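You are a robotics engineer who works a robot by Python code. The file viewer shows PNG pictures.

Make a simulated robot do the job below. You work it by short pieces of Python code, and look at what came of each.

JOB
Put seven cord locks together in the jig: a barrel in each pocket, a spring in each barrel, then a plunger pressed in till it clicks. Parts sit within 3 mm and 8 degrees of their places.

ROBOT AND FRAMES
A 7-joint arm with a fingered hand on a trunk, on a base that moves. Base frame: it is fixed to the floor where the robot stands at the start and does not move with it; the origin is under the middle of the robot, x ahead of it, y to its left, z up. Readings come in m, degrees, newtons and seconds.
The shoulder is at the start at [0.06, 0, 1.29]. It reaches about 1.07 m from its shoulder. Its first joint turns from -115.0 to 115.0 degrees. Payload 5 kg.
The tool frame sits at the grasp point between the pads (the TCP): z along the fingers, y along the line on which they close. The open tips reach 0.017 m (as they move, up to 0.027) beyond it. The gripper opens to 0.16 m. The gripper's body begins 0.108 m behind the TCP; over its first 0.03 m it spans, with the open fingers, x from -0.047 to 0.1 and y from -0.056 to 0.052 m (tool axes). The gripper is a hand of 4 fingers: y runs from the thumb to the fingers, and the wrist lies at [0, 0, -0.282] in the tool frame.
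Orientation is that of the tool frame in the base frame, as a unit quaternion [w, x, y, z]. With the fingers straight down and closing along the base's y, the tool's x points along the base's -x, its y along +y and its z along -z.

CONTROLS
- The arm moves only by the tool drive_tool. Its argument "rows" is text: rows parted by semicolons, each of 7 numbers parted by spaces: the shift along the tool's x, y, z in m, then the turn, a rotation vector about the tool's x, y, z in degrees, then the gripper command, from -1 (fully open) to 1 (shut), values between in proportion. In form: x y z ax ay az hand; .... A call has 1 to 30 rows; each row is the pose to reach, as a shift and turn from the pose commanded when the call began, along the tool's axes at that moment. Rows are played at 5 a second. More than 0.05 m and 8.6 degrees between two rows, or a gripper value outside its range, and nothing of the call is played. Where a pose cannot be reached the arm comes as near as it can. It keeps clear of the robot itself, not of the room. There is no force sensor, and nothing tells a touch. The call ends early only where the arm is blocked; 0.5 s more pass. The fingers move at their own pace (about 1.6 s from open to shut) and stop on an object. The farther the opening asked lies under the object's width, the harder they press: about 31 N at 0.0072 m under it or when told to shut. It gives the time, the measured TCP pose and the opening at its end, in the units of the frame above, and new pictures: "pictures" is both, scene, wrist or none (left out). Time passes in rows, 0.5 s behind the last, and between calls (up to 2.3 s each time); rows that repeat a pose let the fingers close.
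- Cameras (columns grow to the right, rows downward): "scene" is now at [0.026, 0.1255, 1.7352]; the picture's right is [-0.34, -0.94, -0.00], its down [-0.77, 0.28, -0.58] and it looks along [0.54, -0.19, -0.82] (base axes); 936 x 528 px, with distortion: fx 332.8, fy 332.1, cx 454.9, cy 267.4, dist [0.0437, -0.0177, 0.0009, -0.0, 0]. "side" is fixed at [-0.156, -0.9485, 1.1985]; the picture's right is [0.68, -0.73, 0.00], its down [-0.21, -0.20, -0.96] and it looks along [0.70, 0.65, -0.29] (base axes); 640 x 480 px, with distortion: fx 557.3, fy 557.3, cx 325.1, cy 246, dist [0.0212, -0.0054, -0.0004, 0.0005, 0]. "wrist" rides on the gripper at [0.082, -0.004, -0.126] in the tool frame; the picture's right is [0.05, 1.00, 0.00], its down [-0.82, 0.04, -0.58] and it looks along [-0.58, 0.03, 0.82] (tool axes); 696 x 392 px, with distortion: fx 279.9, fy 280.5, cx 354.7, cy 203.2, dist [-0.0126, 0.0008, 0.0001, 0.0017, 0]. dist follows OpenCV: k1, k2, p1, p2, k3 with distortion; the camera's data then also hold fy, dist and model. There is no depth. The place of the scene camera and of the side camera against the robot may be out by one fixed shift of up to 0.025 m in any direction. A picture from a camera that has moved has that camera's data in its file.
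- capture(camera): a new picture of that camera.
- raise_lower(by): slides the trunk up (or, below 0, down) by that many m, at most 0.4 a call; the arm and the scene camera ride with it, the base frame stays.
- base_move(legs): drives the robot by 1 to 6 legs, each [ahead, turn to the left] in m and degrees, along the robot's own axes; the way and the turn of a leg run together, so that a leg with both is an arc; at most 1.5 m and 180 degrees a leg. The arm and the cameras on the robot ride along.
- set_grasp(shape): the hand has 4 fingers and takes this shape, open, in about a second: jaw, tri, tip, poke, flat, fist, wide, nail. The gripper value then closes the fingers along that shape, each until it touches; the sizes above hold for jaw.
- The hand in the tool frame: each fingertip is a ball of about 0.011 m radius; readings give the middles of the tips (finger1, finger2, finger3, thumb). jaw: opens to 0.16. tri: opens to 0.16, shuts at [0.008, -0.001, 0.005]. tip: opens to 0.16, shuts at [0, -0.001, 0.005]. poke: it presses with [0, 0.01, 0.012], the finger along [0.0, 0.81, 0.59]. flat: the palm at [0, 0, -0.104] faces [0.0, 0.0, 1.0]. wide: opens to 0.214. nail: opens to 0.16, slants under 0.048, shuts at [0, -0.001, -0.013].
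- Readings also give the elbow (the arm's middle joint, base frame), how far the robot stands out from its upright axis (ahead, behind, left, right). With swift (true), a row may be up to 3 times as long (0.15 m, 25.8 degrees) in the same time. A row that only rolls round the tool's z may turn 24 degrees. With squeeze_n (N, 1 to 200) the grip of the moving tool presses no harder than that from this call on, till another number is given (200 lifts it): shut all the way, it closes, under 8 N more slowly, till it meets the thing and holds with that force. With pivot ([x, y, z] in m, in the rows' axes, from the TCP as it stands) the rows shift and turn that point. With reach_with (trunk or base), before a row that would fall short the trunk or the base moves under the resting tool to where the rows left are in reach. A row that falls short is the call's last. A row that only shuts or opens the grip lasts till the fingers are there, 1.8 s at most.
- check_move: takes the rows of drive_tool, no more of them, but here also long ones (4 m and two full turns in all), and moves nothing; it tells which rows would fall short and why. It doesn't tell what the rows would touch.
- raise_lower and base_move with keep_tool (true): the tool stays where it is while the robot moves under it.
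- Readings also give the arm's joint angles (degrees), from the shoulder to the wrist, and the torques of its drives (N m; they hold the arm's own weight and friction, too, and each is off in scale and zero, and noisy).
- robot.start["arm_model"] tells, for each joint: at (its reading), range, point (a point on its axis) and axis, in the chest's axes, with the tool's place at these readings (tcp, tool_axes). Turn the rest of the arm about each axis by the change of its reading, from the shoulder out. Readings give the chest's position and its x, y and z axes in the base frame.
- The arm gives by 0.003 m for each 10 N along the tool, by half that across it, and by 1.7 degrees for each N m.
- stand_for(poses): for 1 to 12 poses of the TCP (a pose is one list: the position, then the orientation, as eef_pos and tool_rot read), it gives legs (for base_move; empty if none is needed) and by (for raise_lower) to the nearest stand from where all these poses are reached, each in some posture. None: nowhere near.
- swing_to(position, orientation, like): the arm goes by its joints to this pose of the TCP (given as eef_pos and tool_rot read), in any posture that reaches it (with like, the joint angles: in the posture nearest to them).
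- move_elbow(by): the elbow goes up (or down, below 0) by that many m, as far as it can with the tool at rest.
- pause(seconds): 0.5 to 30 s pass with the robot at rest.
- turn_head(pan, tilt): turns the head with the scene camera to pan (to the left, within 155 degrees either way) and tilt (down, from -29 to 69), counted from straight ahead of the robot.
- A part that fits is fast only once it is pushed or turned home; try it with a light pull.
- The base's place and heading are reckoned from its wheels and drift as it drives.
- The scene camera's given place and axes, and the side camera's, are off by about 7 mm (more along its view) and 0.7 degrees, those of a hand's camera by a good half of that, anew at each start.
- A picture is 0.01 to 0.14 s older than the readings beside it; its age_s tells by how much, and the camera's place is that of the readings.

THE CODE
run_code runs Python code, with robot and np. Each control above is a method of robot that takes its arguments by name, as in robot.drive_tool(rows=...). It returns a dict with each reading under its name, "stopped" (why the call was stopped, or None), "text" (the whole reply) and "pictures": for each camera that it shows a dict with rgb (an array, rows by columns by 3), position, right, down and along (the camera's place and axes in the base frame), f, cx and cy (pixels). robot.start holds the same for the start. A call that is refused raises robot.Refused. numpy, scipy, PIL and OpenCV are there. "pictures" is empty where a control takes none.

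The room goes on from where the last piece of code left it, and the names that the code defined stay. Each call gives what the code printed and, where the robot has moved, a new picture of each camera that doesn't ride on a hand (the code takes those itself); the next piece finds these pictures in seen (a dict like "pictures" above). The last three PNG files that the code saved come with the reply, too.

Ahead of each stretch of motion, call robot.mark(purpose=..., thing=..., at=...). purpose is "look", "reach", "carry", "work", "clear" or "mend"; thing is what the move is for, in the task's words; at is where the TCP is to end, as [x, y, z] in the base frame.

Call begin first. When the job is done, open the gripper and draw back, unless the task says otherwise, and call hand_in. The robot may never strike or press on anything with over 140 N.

Request:
begin()

```text
The code runs in /workdir/runs/start0.
clock: 0.0
eef_pos: [0.1713, -0.4583, 1.0466]
tool_rot: [-0.001, 0.001, 1.0, 0.0]
opening: 0.16
shape: jaw
fingertips: [[0.0303, 0.0901, 0.0067], [0.0005, 0.0906, 0.0066], [-0.0305, 0.0898, 0.0073], [-0.0003, -0.0924, 0.0039]]
joint angles: [17.4, 92.4, -96.9, 117.3, 48.0, 120.1, 94.3]
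joint torques: [-1.14, -22.38, -13.64, 0.73, -0.11, -0.04, 0.02]
elbow: [0.414, -0.1541, 1.2792]
trunk travel left (down, up): [-0.899, 0.091]
robot x, y, heading: [0.0014, -0.0005, 0.1]
stands out: [0.496, 0.302, 0.345, 0.566]
chest position: [-0.0001, -0.0003, 1.2892]
chest axes: [[1.0, 0.0, 0.0], [0.0, 1.0, 0.0001], [0.0, -0.0001, 1.0]]
head pan, tilt: [-19.8, 54.9]
at 0 s; pictures: scene, side
```

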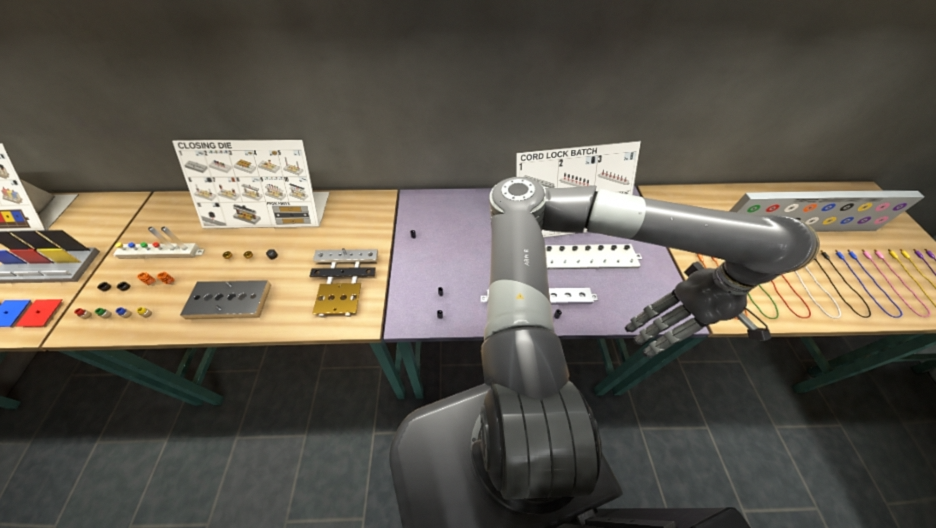

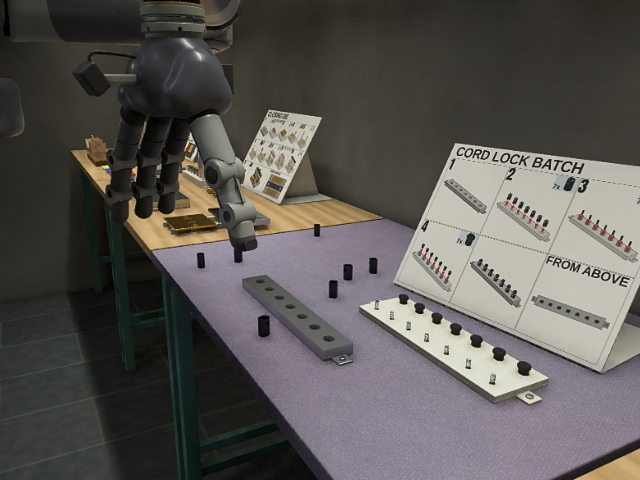

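```python
import numpy as np, cv2, json
from PIL import Image
s=robot.start
for k,v in s.items():
    if k not in('pictures','text'): print(k,v)
for c,p in s['pictures'].items():
    print(c,{k:v for k,v in p.items() if k!='rgb'})
def crop(p,box,z,name):
    im=Image.fromarray(p['rgb'] if isinstance(p,dict) else p).crop(box)
    im=im.resize((int(im.width*z),int(im.height*z)),Image.BICUBIC); im.save(name)
crop(s['pictures']['side'],(170,200,600,430),3,'a.png')
crop(s['pictures']['side'],(380,130,640,380),4,'b.png')
crop(s['pictures']['scene'],(380,130,720,360),4,'c.png')
```

```text
stopped None
clock 0.0
eef_pos [0.1713, -0.4583, 1.0466]
tool_rot [-0.001, 0.001, 1.0, 0.0]
opening 0.16
shape jaw
fingertips [[0.0303, 0.0901, 0.0067], [0.0005, 0.0906, 0.0066], [-0.0305, 0.0898, 0.0073], [-0.0003, -0.0924, 0.0039]]
joint angles [17.4, 92.4, -96.9, 117.3, 48.0, 120.1, 94.3]
joint torques [-1.14, -22.38, -13.64, 0.73, -0.11, -0.04, 0.02]
elbow [0.414, -0.1541, 1.2792]
trunk travel left (down, up) [-0.899, 0.091]
robot x, y, heading [0.0014, -0.0005, 0.1]
stands out [0.496, 0.302, 0.345, 0.566]
chest position [-0.0001, -0.0003, 1.2892]
chest axes [[1.0, 0.0, 0.0], [0.0, 1.0, 0.0001], [0.0, -0.0001, 1.0]]
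head pan, tilt [-19.8, 54.9]
arm_model {'at': [17.38, 92.42, -96.94, 117.35, 47.99, 120.15, 94.34], 'range': [[-112.0, 112.0], [-18.0, 155.0], [-147.0, 147.0], [2.0, 147.0], [-164.0, 164.0], [-164.0, 164.0], [-172.0, 172.0]], 'point': [[0.0599, 0.0001, -0.0999], [0.0599, 0.0001, 0.0001], [0.1706, -0.0345, -0.0048], [0.4173, -0.1529, -0.0115], [0.3578, -0.2694, 0.0052], [0.1714, -0.458, 0.039], [0.1714, -0.458, -0.031]], 'axis': [[0.0, -0.0001, -1.0], [0.2987, 0.9543, -0.0001], [0.9535, -0.2985, -0.0422], [-0.0761, -0.1028, -0.9918], [-0.6971, -0.7057, 0.1266], [0.066, -0.8636, -0.4999], [0.0, -0.0003, -1.0]], 'slides': [False, False, False, False, False, False, False], 'tcp': [0.1714, -0.4581, -0.2427], 'tool_axes': [[-1.0, -0.0004, 0.0], [-0.0004, 1.0, -0.0003], [0.0, -0.0003, -1.0]]}
scene {'position': array([0.026 , 0.1255, 1.7352]), 'right': array([-3.386e-01, -9.409e-01, -1.000e-04]), 'down': array([-0.7696,  0.2769, -0.5753]), 'along': array([ 0.5414, -0.1947, -0.8179]), 'f': 332.8, 'cx': 454.9, 'cy': 267.4, 'fy': 332.1, 'dist': array([ 0.0437, -0.0177,  0.0009, -0.    ,  0.    ]), 'model': 'radial', 'age_s': 0.098}
wrist {'position': array([ 0.0896, -0.4616,  1.1725]), 'right': array([-0.052 ,  0.9986, -0.0013]), 'down': array([0.815 , 0.0432, 0.5779]), 'along': array([ 0.5771,  0.0289, -0.8161]), 'f': 279.9, 'cx': 354.7, 'cy': 203.2, 'fy': 280.5, 'dist': array([-0.0126,  0.0008,  0.0001,  0.0017,  0.    ]), 'model': 'radial', 'age_s': 0.108}
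side {'position': array([-0.156 , -0.9485,  1.1985]), 'right': array([ 0.6808, -0.7324,  0.    ]), 'down': array([-0.2135, -0.1984, -0.9566]), 'along': array([ 0.7006,  0.6513, -0.2915]), 'f': 557.3, 'cx': 325.1, 'cy': 246.0, 'fy': 557.3, 'dist': array([ 0.0212, -0.0054, -0.0004,  0.0005,  0.    ]), 'model': 'radial', 'age_s': 0.092}
at 0 s; pictures: a.png, b.png, c.png
```

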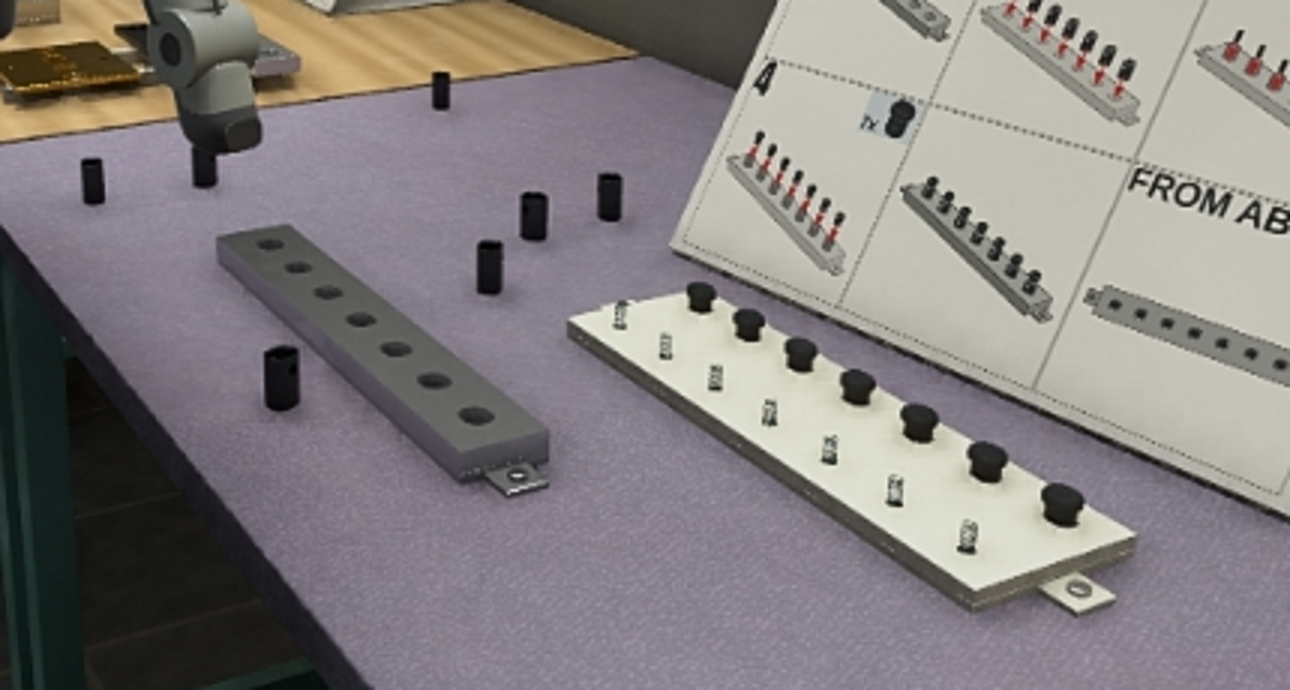

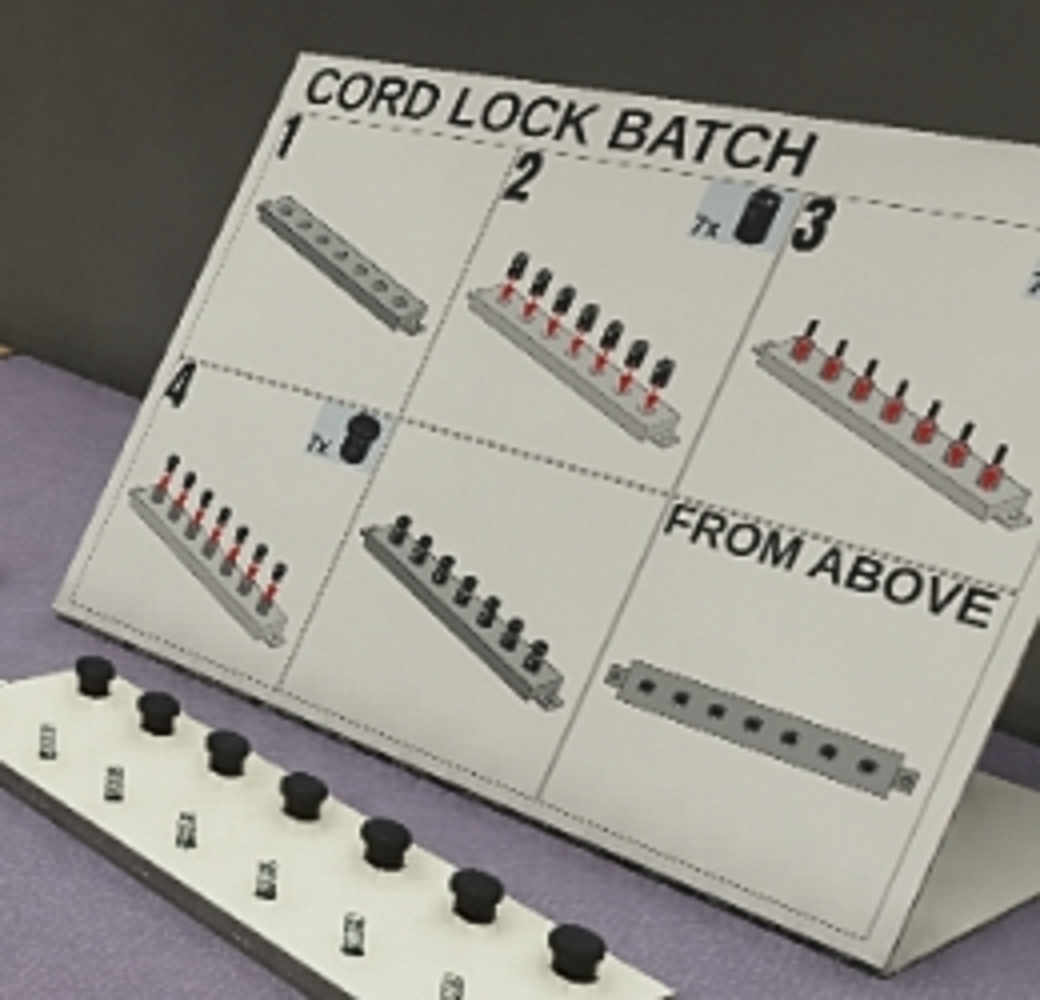

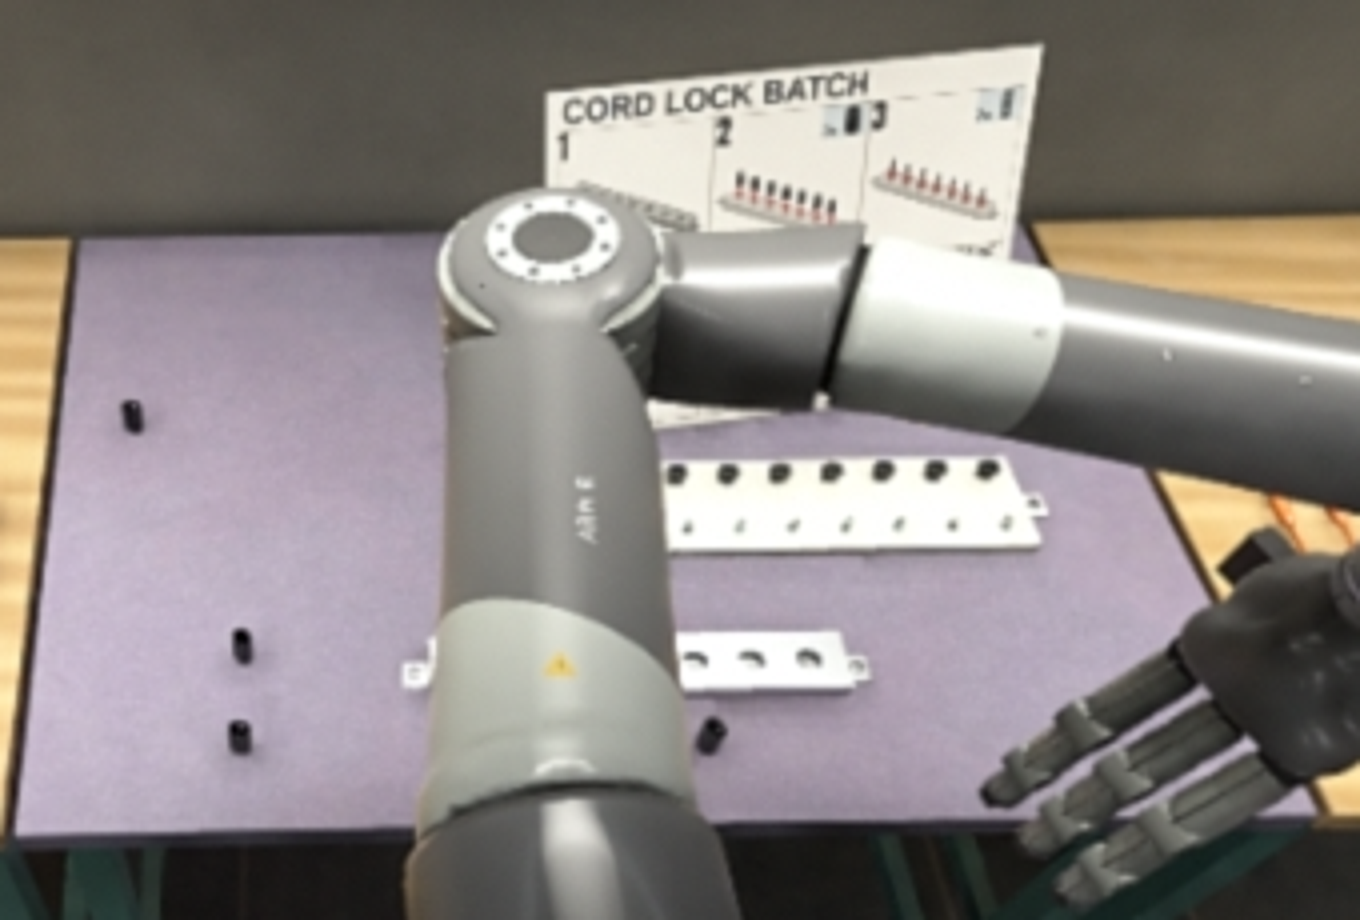

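```python
import time
crop(s['pictures']['wrist'],(0,0,696,392),2,'a.png')
r=robot.capture(camera='side')
print(r.keys()); print(r['text'])
print([m for m in dir(robot) if not m.startswith('_')])
```

```text
dict_keys(['stopped', 'text', 'taken', 'pictures'])
taken
['Refused', 'start']
at 0 s; pictures: a.png
```

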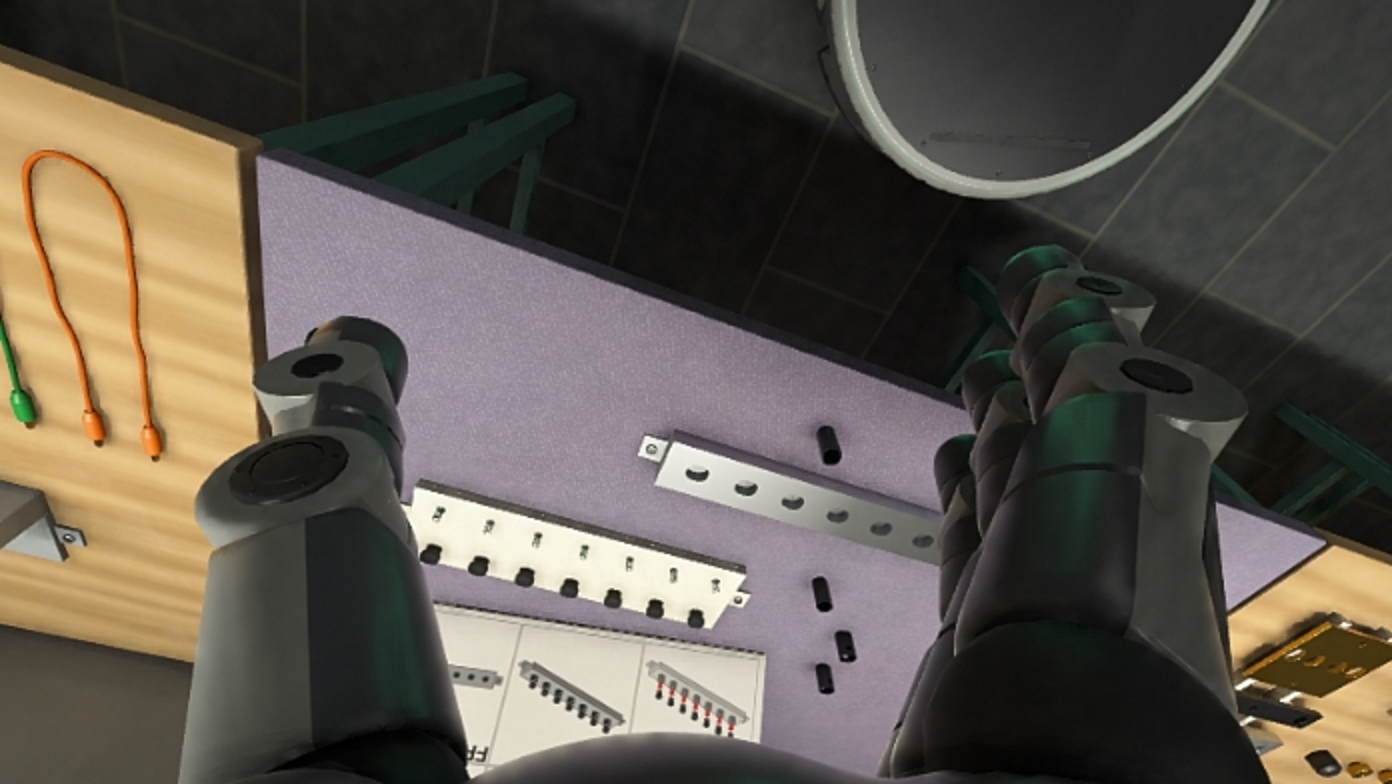

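```python
from scipy.spatial.transform import Rotation as Rot
from scipy.optimize import least_squares
def K(p): return np.array([[p['f'],0,p['cx']],[0,p.get('fy',p['f']),p['cy']],[0,0,1.]])
def Rm(p):
    R=np.array([p['right'],p['down'],p['along']],float)
    u,_,vt=np.linalg.svd(R); return u@vt
def ray(p,uv):
    n=cv2.undistortPoints(np.array(uv,float).reshape(-1,1,2),K(p),np.array(p['dist'],float)).reshape(-1,2)
    d=np.c_[n,np.ones(len(n))]@Rm(p)
    d/=np.linalg.norm(d,axis=1)[:,None]
    return d[0] if np.ndim(uv)==1 else d
def proj(p,X):
    X=np.array(X,float); Y=(X.reshape(-1,3)-p['position'])@Rm(p).T
    uv=cv2.projectPoints(Y.reshape(-1,1,3),np.zeros(3),np.zeros(3),K(p),np.array(p['dist'],float))[0].reshape(-1,2)
    return uv[0] if X.ndim==1 else uv
def onz(p,uv,z):
    d=ray(p,uv); t=(z-p['position'][2])/d[...,2]
    return p['position']+d*np.array(t)[...,None]
def tri(obs):
    A=np.zeros((3,3));b=np.zeros(3)
    for p,uv in obs:
        d=ray(p,uv);M=np.eye(3)-np.outer(d,d);A+=M;b+=M@p['position']
    X=np.linalg.solve(A,b)
    return X,[np.round(proj(p,X)-uv,1) for p,uv in obs]
def cap(cam,n=4):
    ps=[robot.capture(camera=cam)['pictures'][cam] for i in range(n)]
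    p=dict(ps[-1]); p['rgb']=np.mean([q['rgb'].astype(float) for q in ps],0).round().astype(np.uint8)
    p['all_pos']=[q['position'] for q in ps]
    return p
from PIL import ImageDraw
def zoom(p,box,z,name,pts=None,gamma=1,grid=10):
    a=p['rgb'] if isinstance(p,dict) else p
    if gamma!=1: a=(255*(a/255.)**gamma).astype(np.uint8)
    box=[int(round(b)) for b in box]
    im=Image.fromarray(a).crop(box); im=im.resize((int(im.width*z),int(im.height*z)),Image.BICUBIC)
    d=ImageDraw.Draw(im)
    if grid:
        for x in range((box[0]//grid+1)*grid,box[2],grid):
            X=(x-box[0]+.5)*z; d.line([X,0,X,6],fill=(255,255,0)); 
            if x%(2*grid)==0 or z*grid>50: d.text((X-8,7),str(x),fill=(255,255,0))
        for y in range((box[1]//grid+1)*grid,box[3],grid):
            Y=(y-box[1]+.5)*z; d.line([0,Y,6,Y],fill=(255,255,0)); 
            if y%(2*grid)==0 or z*grid>50: d.text((8,Y-5),str(y),fill=(255,255,0))
    if pts is not None:
        for q in np.array(pts).reshape(-1,2):
            X=(q[0]-box[0]+.5)*z;Y=(q[1]-box[1]+.5)*z
            d.ellipse([X-1.5,Y-1.5,X+1.5,Y+1.5],fill=(255,0,0))
    if name: im.save(name)
    return im
S0=cap('side',8);W0=cap('wrist',8);C0=cap('scene',8)
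print(W0['all_pos'][:3],S0['all_pos'][:3])
zoom(S0,(230,245,390,375),8,'a.png',gamma=0.7)
zoom(S0,(350,280,560,415),7,'b.png',gamma=0.7)
zoom(W0,(195,200,475,355),5,'c.png',gamma=0.7)
```

```text
[array([ 0.0896, -0.4616,  1.1725]), array([ 0.0896, -0.4616,  1.1725]), array([ 0.0896, -0.4616,  1.1725])] [array([-0.156 , -0.9485,  1.1985]), array([-0.156 , -0.9485,  1.1985]), array([-0.156 , -0.9485,  1.1985])]
at 0 s; pictures: a.png, b.png, c.png
```

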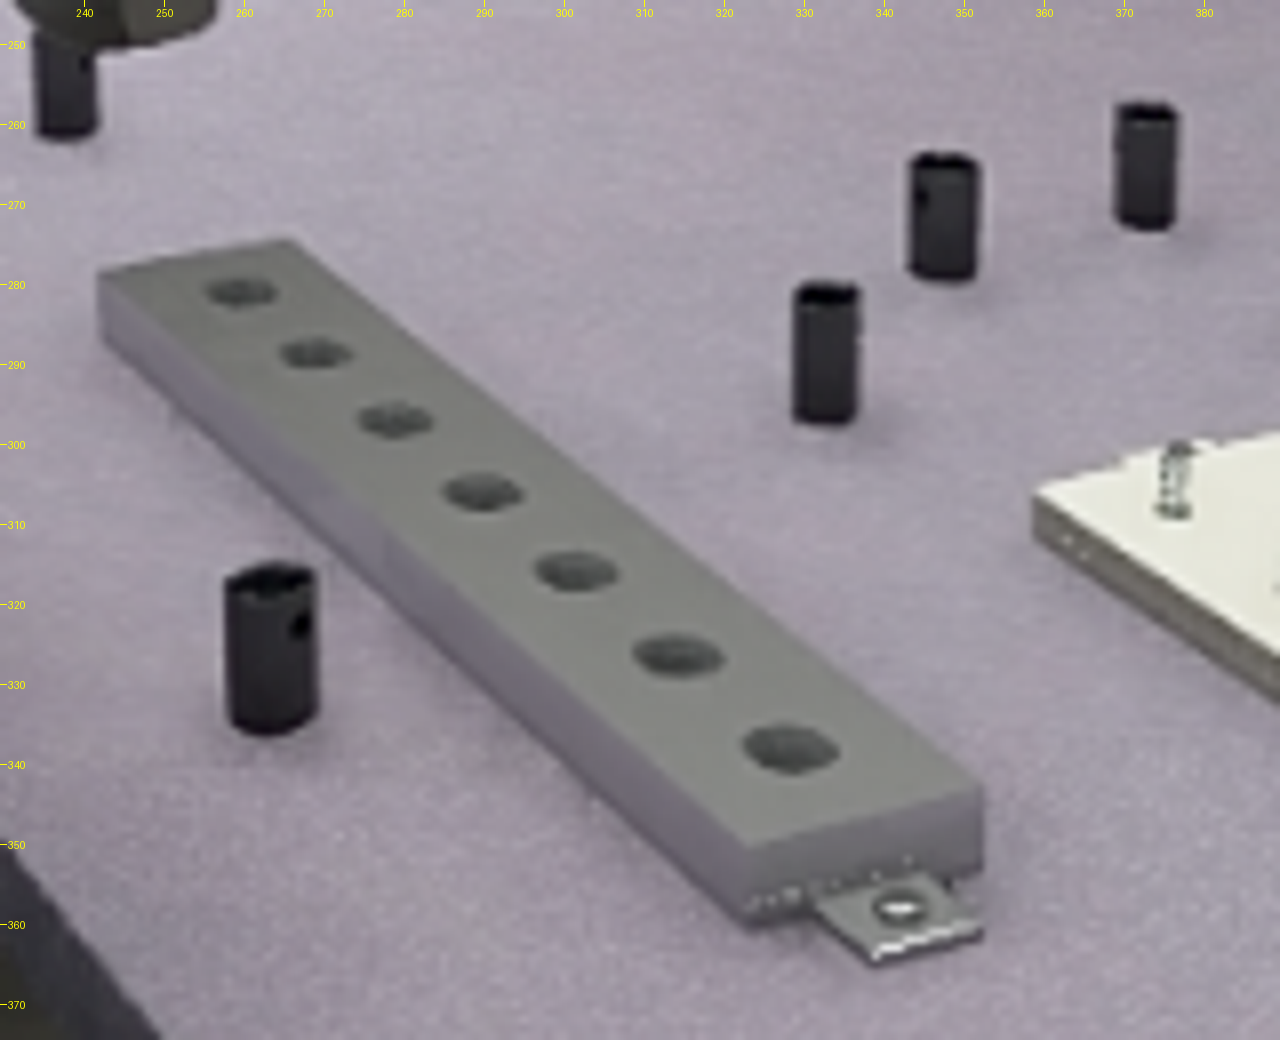

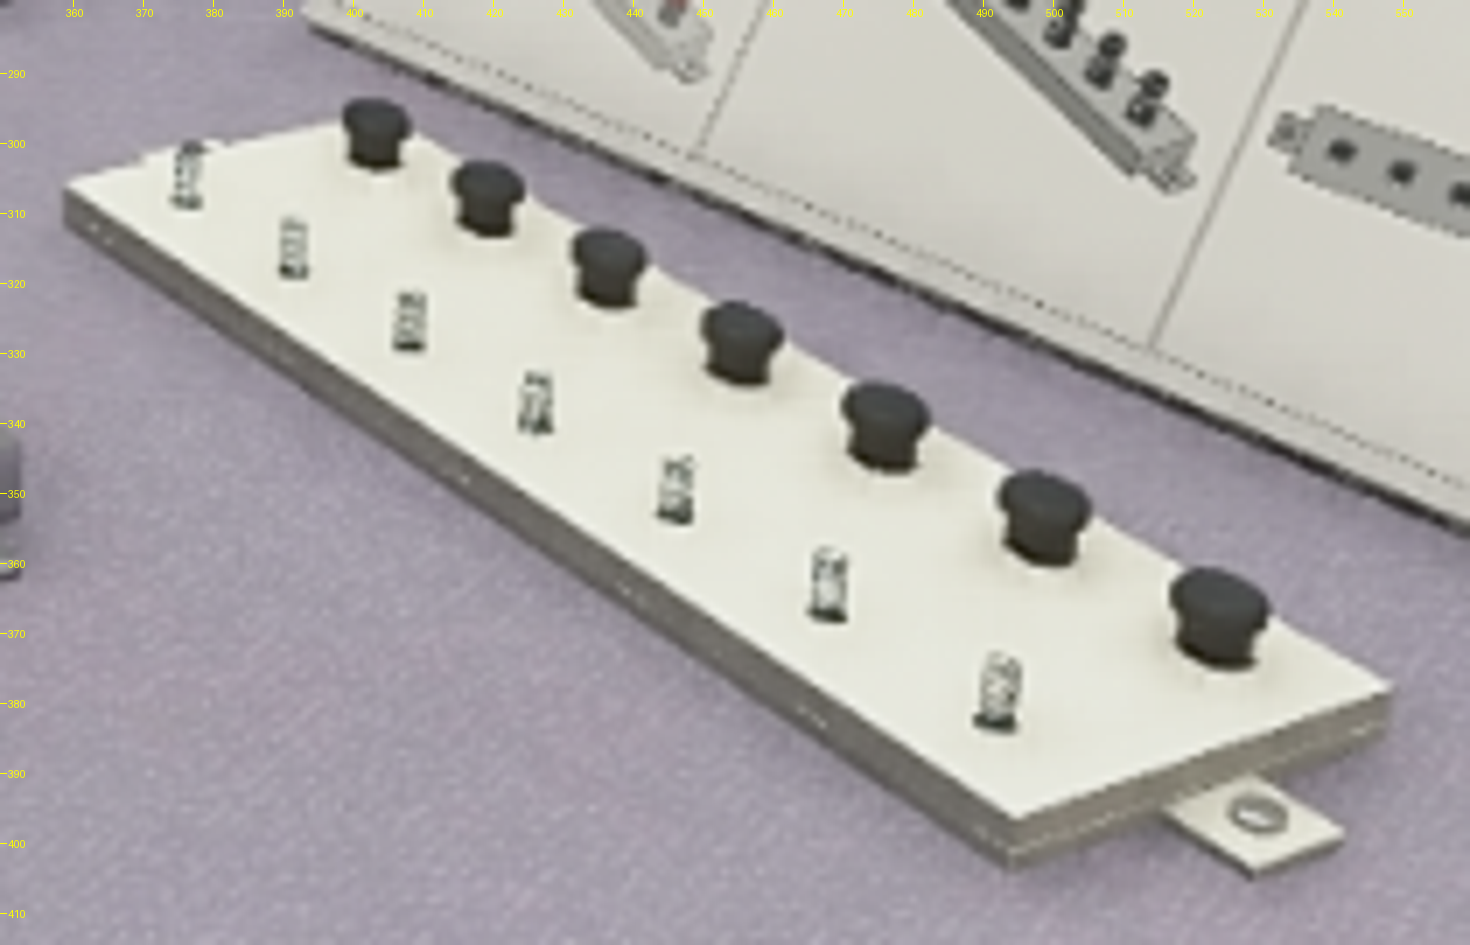

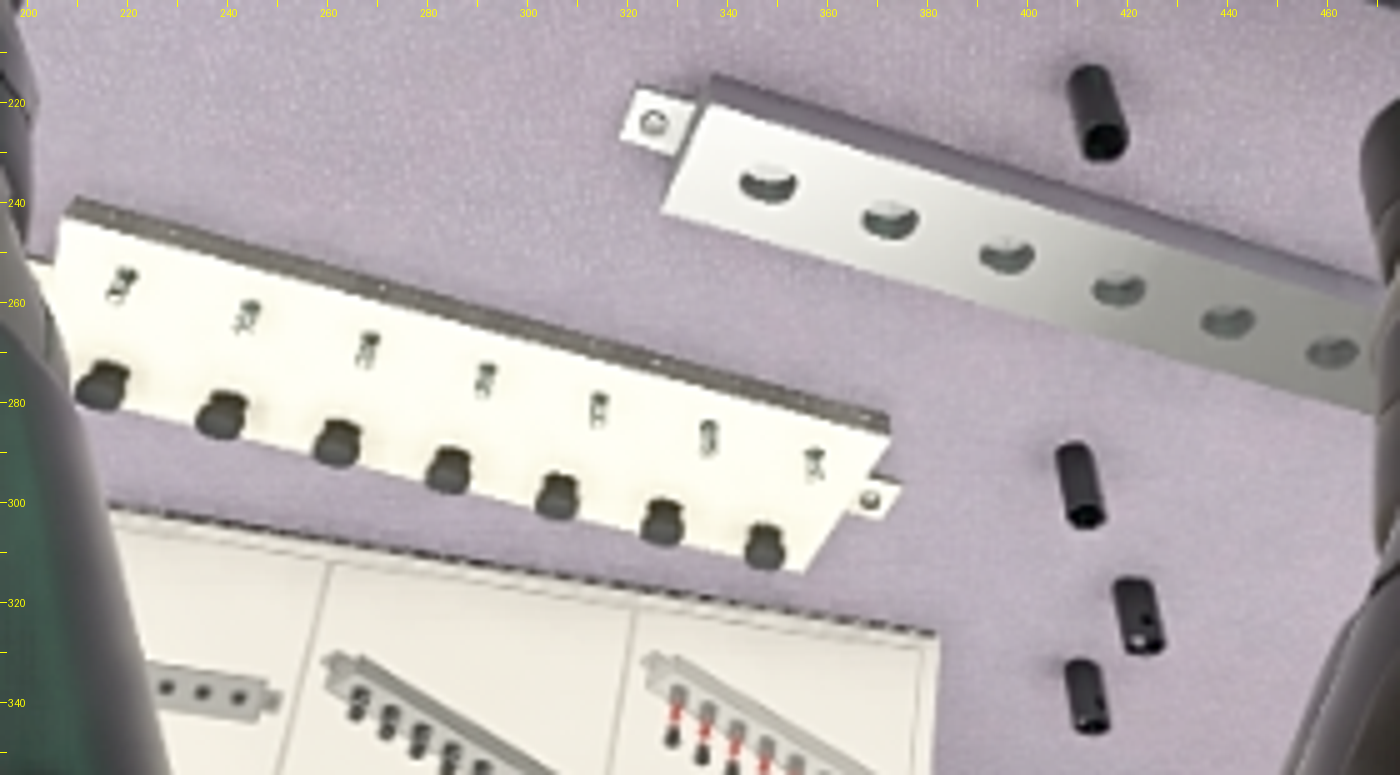

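```python
def zp(x,y,box,z): return np.array([box[0]+x/z-.5,box[1]+y/z-.5])
bs=(230,245);bw=(195,200);bt=(350,280)
pk_s=[zp(*q,bs,8) for q in [(790,749),(679,656),(577,571),(483,492),(395,420),(316,354),(241,292)]]
pk_w=[zp(*q,bw,5) for q in [(768,185),(890,220),(1007,256),(1119,289),(1228,322),(1332,352)]]
for a,b in zip(pk_s,pk_w): print('pk',tri([(S0,a),(W0,b)]))
sp_s=[zp(*q,bt,7) for q in [(996,722),(828,614),(676,516),(536,426),(409,344),(293,271),(186,203)]]
sp_w=[zp(*q,bw,5) for q in [(126,275),(250,307),(371,339),(487,370),(599,399),(709,428),(816,455)]]
for a,b in zip(sp_s,sp_w): print('sp',tri([(S0,a),(W0,b)]))
pl_s=[zp(*q,bt,7) for q in [(1219,592),(1044,494),(886,404),(742,322),(609,247),(488,178),(377,115)]]
pl_w=[zp(*q,bw,5) for q in [(100,392),(220,422),(337,450),(448,477),(556,503),(662,529),(764,554)]]
for a,b in zip(pl_s,pl_w): print('pl',tri([(S0,a),(W0,b)]))
b_s=[zp(*q,bs,8) for q in [(271,578),(827,293),(943,161),(1146,111)]]
b_w=[zp(*q,bw,5) for q in [(1104,142),(1086,516),(1145,644),(1091,725)]]
for a,b in zip(b_s,b_w): print('btop',tri([(S0,a),(W0,b)]))
b_s=[zp(*q,bs,8) for q in [(273,718),(825,412),(943,271),(1146,220)]]
b_w=[zp(*q,bw,5) for q in [(1090,80),(1073,454),(1133,588),(1082,668)]]
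for a,b in zip(b_s,b_w): print('bbot',tri([(S0,a),(W0,b)]))
zoom(C0,(395,220,475,330),10,'a.png',gamma=0.7)
zoom(C0,(530,230,650,330),10,'b.png',gamma=0.7)
zoom(S0,(185,210,335,280),9,'c.png',gamma=0.7)
```

```text
pk (array([ 0.38502706, -0.45570517,  0.83960186]), [array([ 2., -2.]), array([ 0.9, -2.5])])
pk (array([ 0.39703123, -0.4161301 ,  0.84092379]), [array([ 1.8, -1.8]), array([ 0.8, -2.3])])
pk (array([ 0.40927647, -0.37682842,  0.84242158]), [array([ 1.9, -1.8]), array([ 0.8, -2.4])])
pk (array([ 0.42064081, -0.33831698,  0.84430058]), [array([ 1.8, -1.7]), array([ 0.8, -2.3])])
pk (array([ 0.43236338, -0.29954877,  0.84588318]), [array([ 1.8, -1.7]), array([ 0.8, -2.4])])
pk (array([ 0.44402071, -0.26143498,  0.8471241 ]), [array([ 1.7, -1.6]), array([ 0.8, -2.2])])
sp (array([ 0.4500581 , -0.67647959,  0.82823891]), [array([ 1.5, -2.1]), array([ 0.8, -1.8])])
sp (array([ 0.46258883, -0.63561334,  0.82928636]), [array([ 1.4, -2. ]), array([ 0.7, -1.8])])
sp (array([ 0.47560886, -0.59466618,  0.83019883]), [array([ 1.3, -1.9]), array([ 0.6, -1.8])])
sp (array([ 0.48766479, -0.55402058,  0.83182063]), [array([ 1.3, -1.9]), array([ 0.6, -1.8])])
sp (array([ 0.49943698, -0.51384431,  0.83339122]), [array([ 1.3, -1.8]), array([ 0.6, -1.8])])
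sp (array([ 0.51235692, -0.47335311,  0.83407553]), [array([ 1.3, -1.8]), array([ 0.6, -1.9])])
sp (array([ 0.52506948, -0.43284652,  0.8347516 ]), [array([ 1.2, -1.7]), array([ 0.5, -1.8])])
pl (array([ 0.50074746, -0.69351482,  0.83943306]), [array([ 0.8, -1.3]), array([ 0.5, -1.1])])
pl (array([ 0.51354567, -0.6524396 ,  0.84032938]), [array([ 0.8, -1.3]), array([ 0.5, -1.2])])
pl (array([ 0.52638584, -0.61143197,  0.84111348]), [array([ 0.7, -1.2]), array([ 0.4, -1.1])])
pl (array([ 0.53812072, -0.57117278,  0.84256252]), [array([ 0.7, -1.1]), array([ 0.3, -1. ])])
pl (array([ 0.54953453, -0.53102252,  0.84407235]), [array([ 0.7, -1.1]), array([ 0.3, -1. ])])
pl (array([ 0.56199321, -0.49073513,  0.84514437]), [array([ 0.6, -1. ]), array([ 0.3, -1. ])])
pl (array([ 0.57423059, -0.45091332,  0.84623019]), [array([ 0.6, -1. ]), array([ 0.3, -1.1])])
btop (array([ 0.34853049, -0.35763848,  0.85504717]), [array([ 2.4, -1.9]), array([ 1.2, -2.8])])
btop (array([ 0.52813956, -0.33351058,  0.8560516 ]), [array([ 1. , -1.3]), array([ 0.4, -1.6])])
btop (array([ 0.61002558, -0.29600635,  0.85711154]), [array([ 0.7, -1. ]), array([ 0.2, -1.2])])
btop (array([ 0.67379879, -0.30687499,  0.85673533]), [array([ 0.6, -1. ]), array([ 0.2, -1.1])])
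bbot (array([ 0.34848925, -0.35681392,  0.82567854]), [array([ 2.4, -1.7]), array([ 1.1, -2.6])])
bbot (array([ 0.52777198, -0.33385098,  0.82843223]), [array([ 1.2, -1.4]), array([ 0.4, -1.7])])
bbot (array([ 0.61325628, -0.29455514,  0.82893921]), [array([ 1. , -1.4]), array([ 0.3, -1.7])])
bbot (array([ 0.67816896, -0.30504875,  0.82749365]), [array([ 0.8, -1.4]), array([ 0.2, -1.5])])
at 0 s; pictures: a.png, b.png, c.png
```

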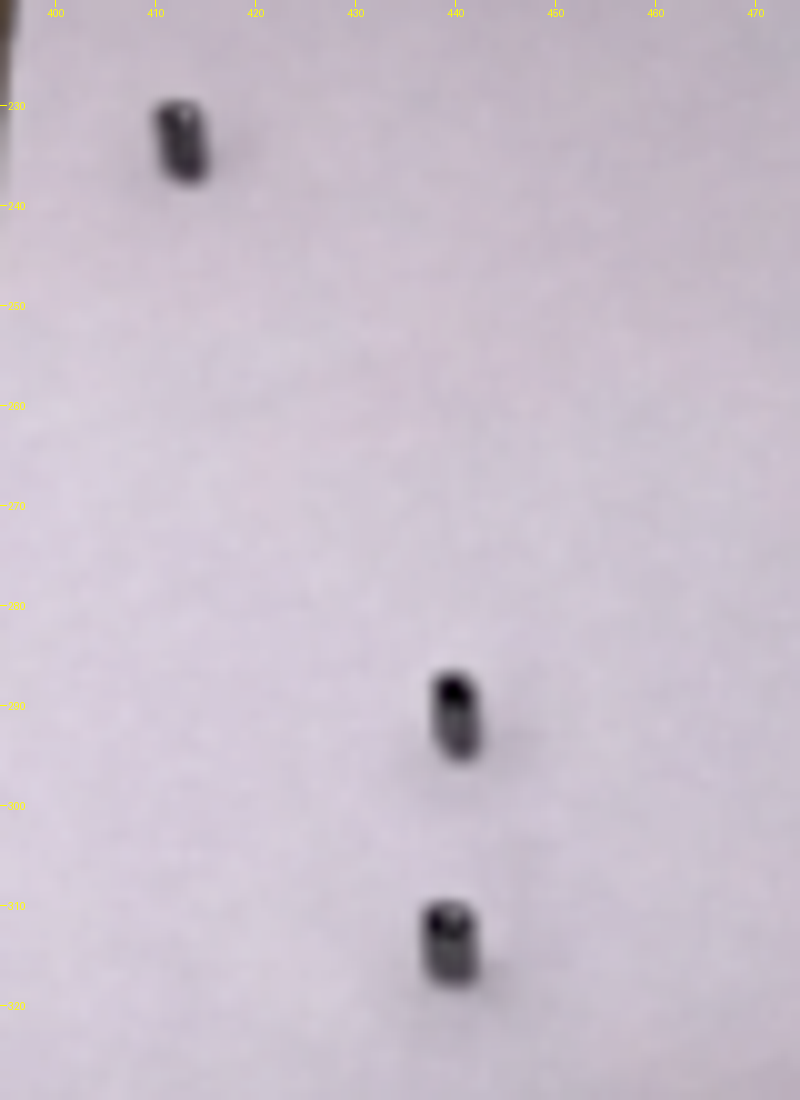

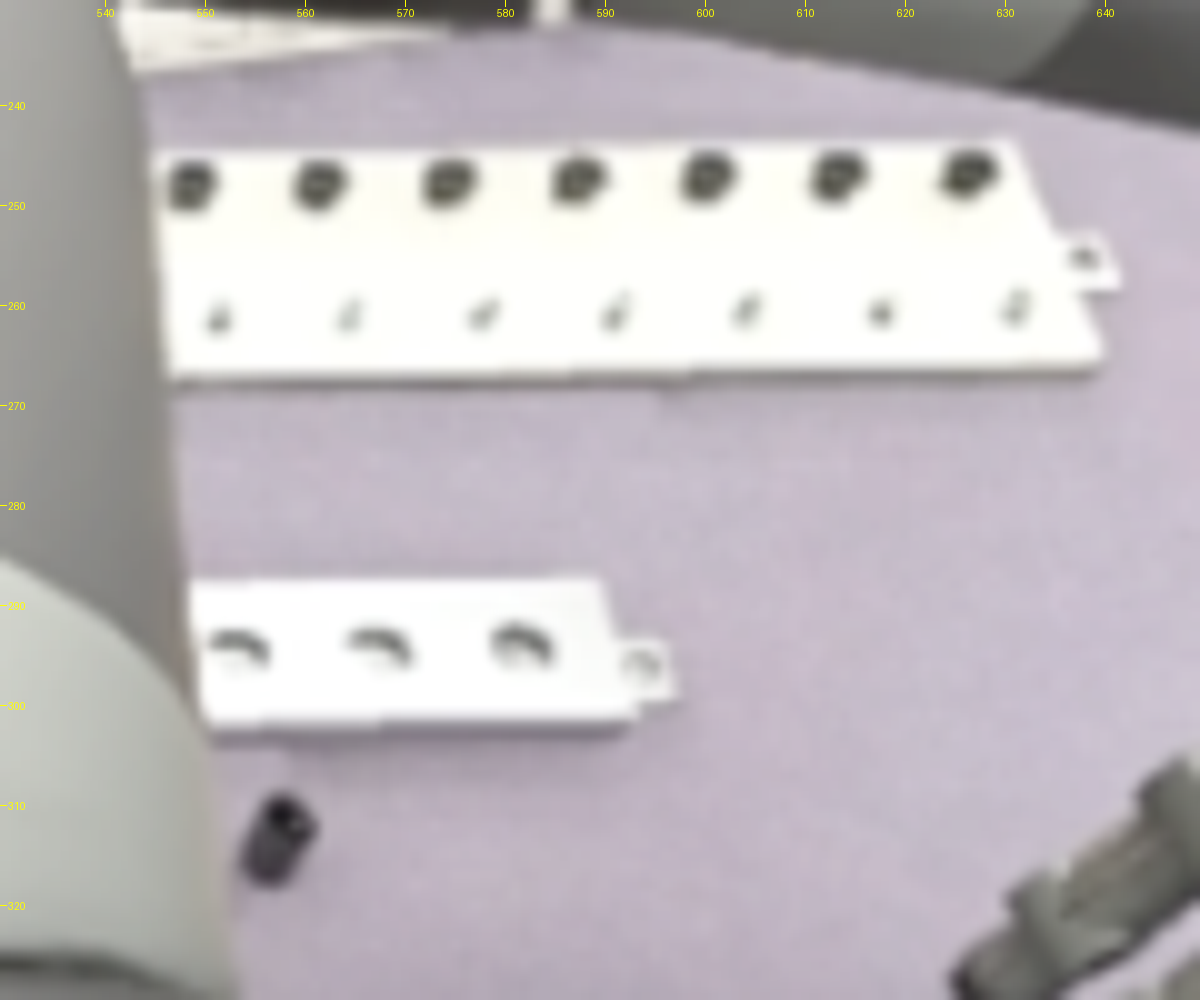

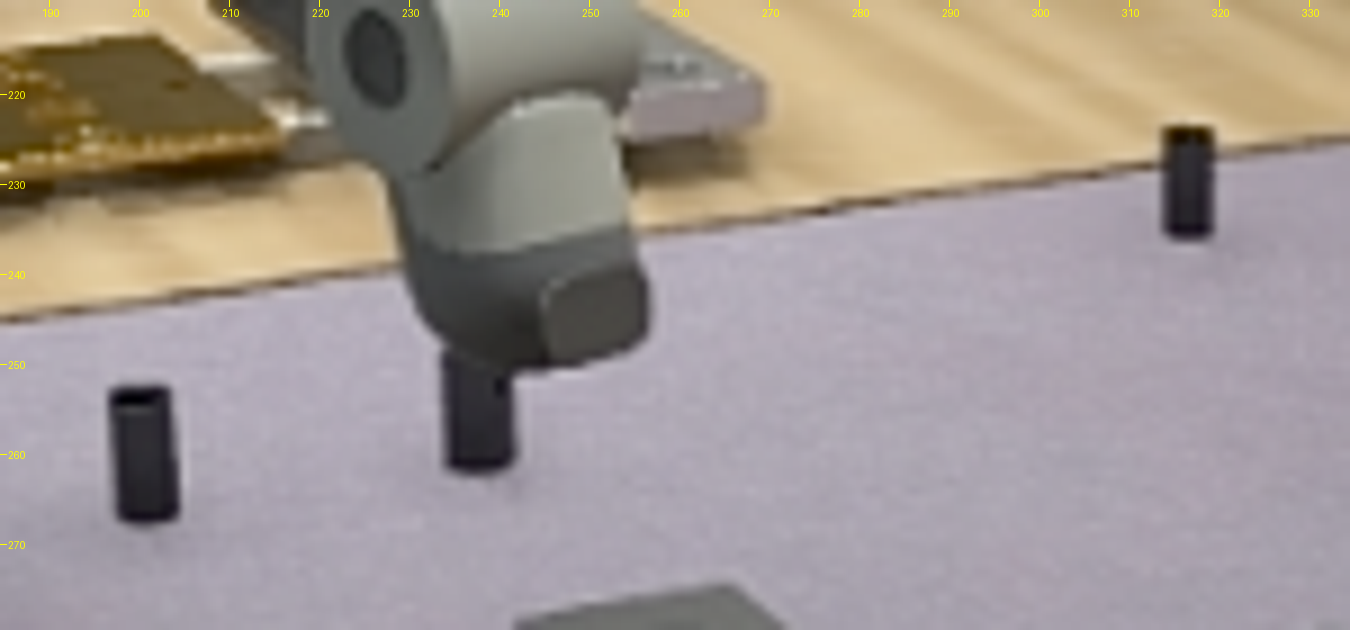

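```python
zt=0.823
for nm,uv in [('b5',(439.3,316.2)),('b6',(440.2,293.5)),('b7',(412.8,235.8)),('b1',(556.2,315.8))]:
    print(nm,onz(C0,uv,zt).round(3))
for nm,uv in [('b5',(200.5,266.2)),('b6',(237.5,260.5)),('b7',(316.3,235))]:
    print(nm,onz(S0,uv,zt).round(3))
print(tri([(C0,(439.3,316.2)),(S0,(200.5,266.2))]),tri([(C0,(440.2,293.5)),(S0,(237.5,260.5))]),tri([(C0,(412.8,235.8)),(S0,(316.3,235))]))
print('table',[onz(C0,uv,zt).round(3) for uv in [(384,338),(708,334),(399,189),(640,185)]])
print('table w',[onz(W0,uv,zt).round(3) for uv in [(129,78),(662,272)]])
print('card', onz(S0,(393,283),zt),onz(S0,(602,373),zt), tri([(S0,(455,143)),(C0,(516.5,153))]))
def Rdown(psi):
    # psi: heading (deg) of the tool's y axis
    a=np.radians(psi); y=np.array([np.cos(a),np.sin(a),0]); z=np.array([0,0,-1.]); return np.c_[np.cross(y,z),y,z]
def quat(R):
    q=Rot.from_matrix(R).as_quat(); return [float(q[3]),float(q[0]),float(q[1]),float(q[2])]
def q2R(q): return Rot.from_quat([q[1],q[2],q[3],q[0]]).as_matrix()
P=[[0.5,-0.695,0.85],[0.575,-0.45,0.85],[0.385,-0.455,0.85],[0.455,-0.22,0.85],[0.35,-0.357,0.85],[0.675,-0.306,0.85],[0.45,-0.0,0.85],[0.74,-0.02,0.85],[0.5,-0.695,0.92],[0.74,-0.02,0.92]]
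r=robot.stand_for(poses=[p+quat(Rdown(160)) for p in P]); print(r)
```

```text
b5 [0.475 0.014 0.823]
b6 [ 0.55  -0.013  0.823]
b7 [0.812 0.003 0.823]
b1 [ 0.357 -0.319  0.823]
b5 [ 0.467 -0.018  0.823]
b6 [ 0.542 -0.045  0.823]
b7 [ 0.8   -0.03   0.823]
(array([0.48412928, 0.01163671, 0.81008445]), [array([ 0.1, -0.8]), array([-1. ,  0.6])]) (array([ 0.56060854, -0.0167346 ,  0.81023768]), [array([ 0.1, -0.9]), array([-1.1,  0.8])]) (array([ 8.27517742e-01, -1.24559644e-04,  8.09275370e-01]), [array([ 0.2, -0.9]), array([-1. ,  0.9])])
table [array([0.463, 0.187, 0.823]), array([ 0.161, -0.7  ,  0.823]), array([ 1.068, -0.011,  0.823]), array([ 0.759, -0.925,  0.823])]
table w [array([ 0.171, -0.724,  0.823]), array([0.464, 0.132, 0.823])]
card [ 0.6578677  -0.36781034  0.823     ] [ 0.57419174 -0.76770547  0.823     ] (array([ 0.83049971, -0.37688936,  1.06810362]), [array([-1.6,  1.9]), array([ 0.6, -1.5])])
{'stopped': None, 'text': 'legs: [[0.0, -71.6], [0.2372, 0.0], [0.0, 71.6]]\nby: 0.0', 'legs': [[0.0, -71.6], [0.2372, 0.0], [0.0, 71.6]], 'by': 0.0, 'pictures': {}}
at 0 s; pictures: scene, side
```

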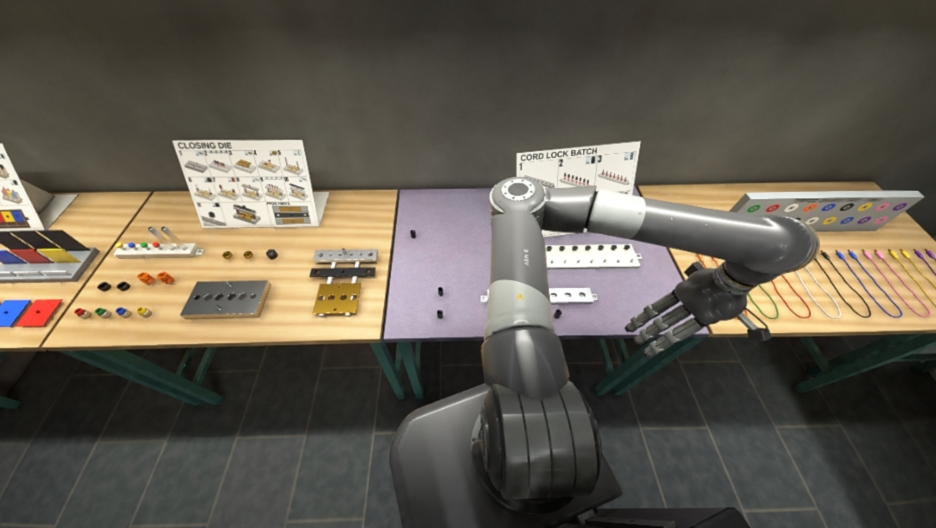

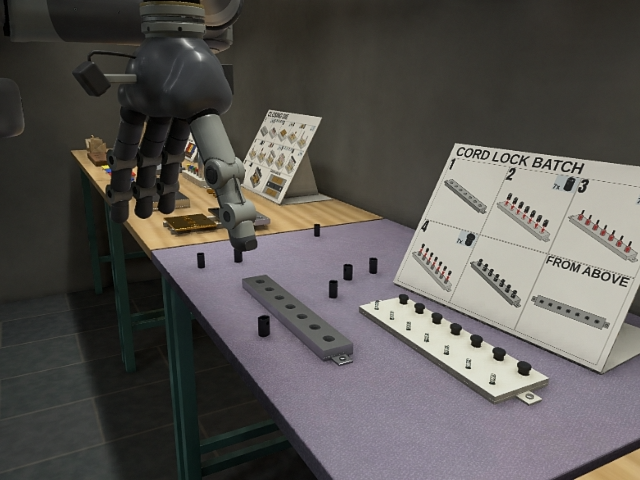

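```python
for z in (0.2,0.3,0.4,0.5):
    X=onz(W0,[(410,5),(420,50),(450,83),(500,99),(560,80),(600,48),(635,3)],z); print(z,X[:,:2].round(2).tolist(),np.hypot(X[:,0],X[:,1]).round(2))
zoom(S0,(0,0,320,260),4,'a.png',gamma=0.6)
zoom(C0,(330,330,760,528),3,'b.png',gamma=0.6)
```

```text
0.2 [[0.08, -0.31], [0.19, -0.26], [0.28, -0.14], [0.32, 0.04], [0.25, 0.21], [0.15, 0.29], [0.04, 0.33]] [0.32 0.32 0.31 0.32 0.33 0.33 0.33]
0.3 [[0.08, -0.32], [0.18, -0.28], [0.26, -0.17], [0.3, -0.01], [0.23, 0.15], [0.15, 0.22], [0.04, 0.25]] [0.33 0.33 0.31 0.3  0.28 0.26 0.25]
0.4 [[0.08, -0.34], [0.17, -0.3], [0.24, -0.21], [0.27, -0.06], [0.22, 0.08], [0.14, 0.14], [0.05, 0.17]] [0.35 0.34 0.32 0.28 0.23 0.2  0.18]
0.5 [[0.08, -0.35], [0.16, -0.32], [0.22, -0.24], [0.25, -0.11], [0.2, 0.01], [0.13, 0.06], [0.05, 0.09]] [0.36 0.36 0.33 0.28 0.2  0.15 0.1 ]
at 0 s; pictures: a.png, b.png
```

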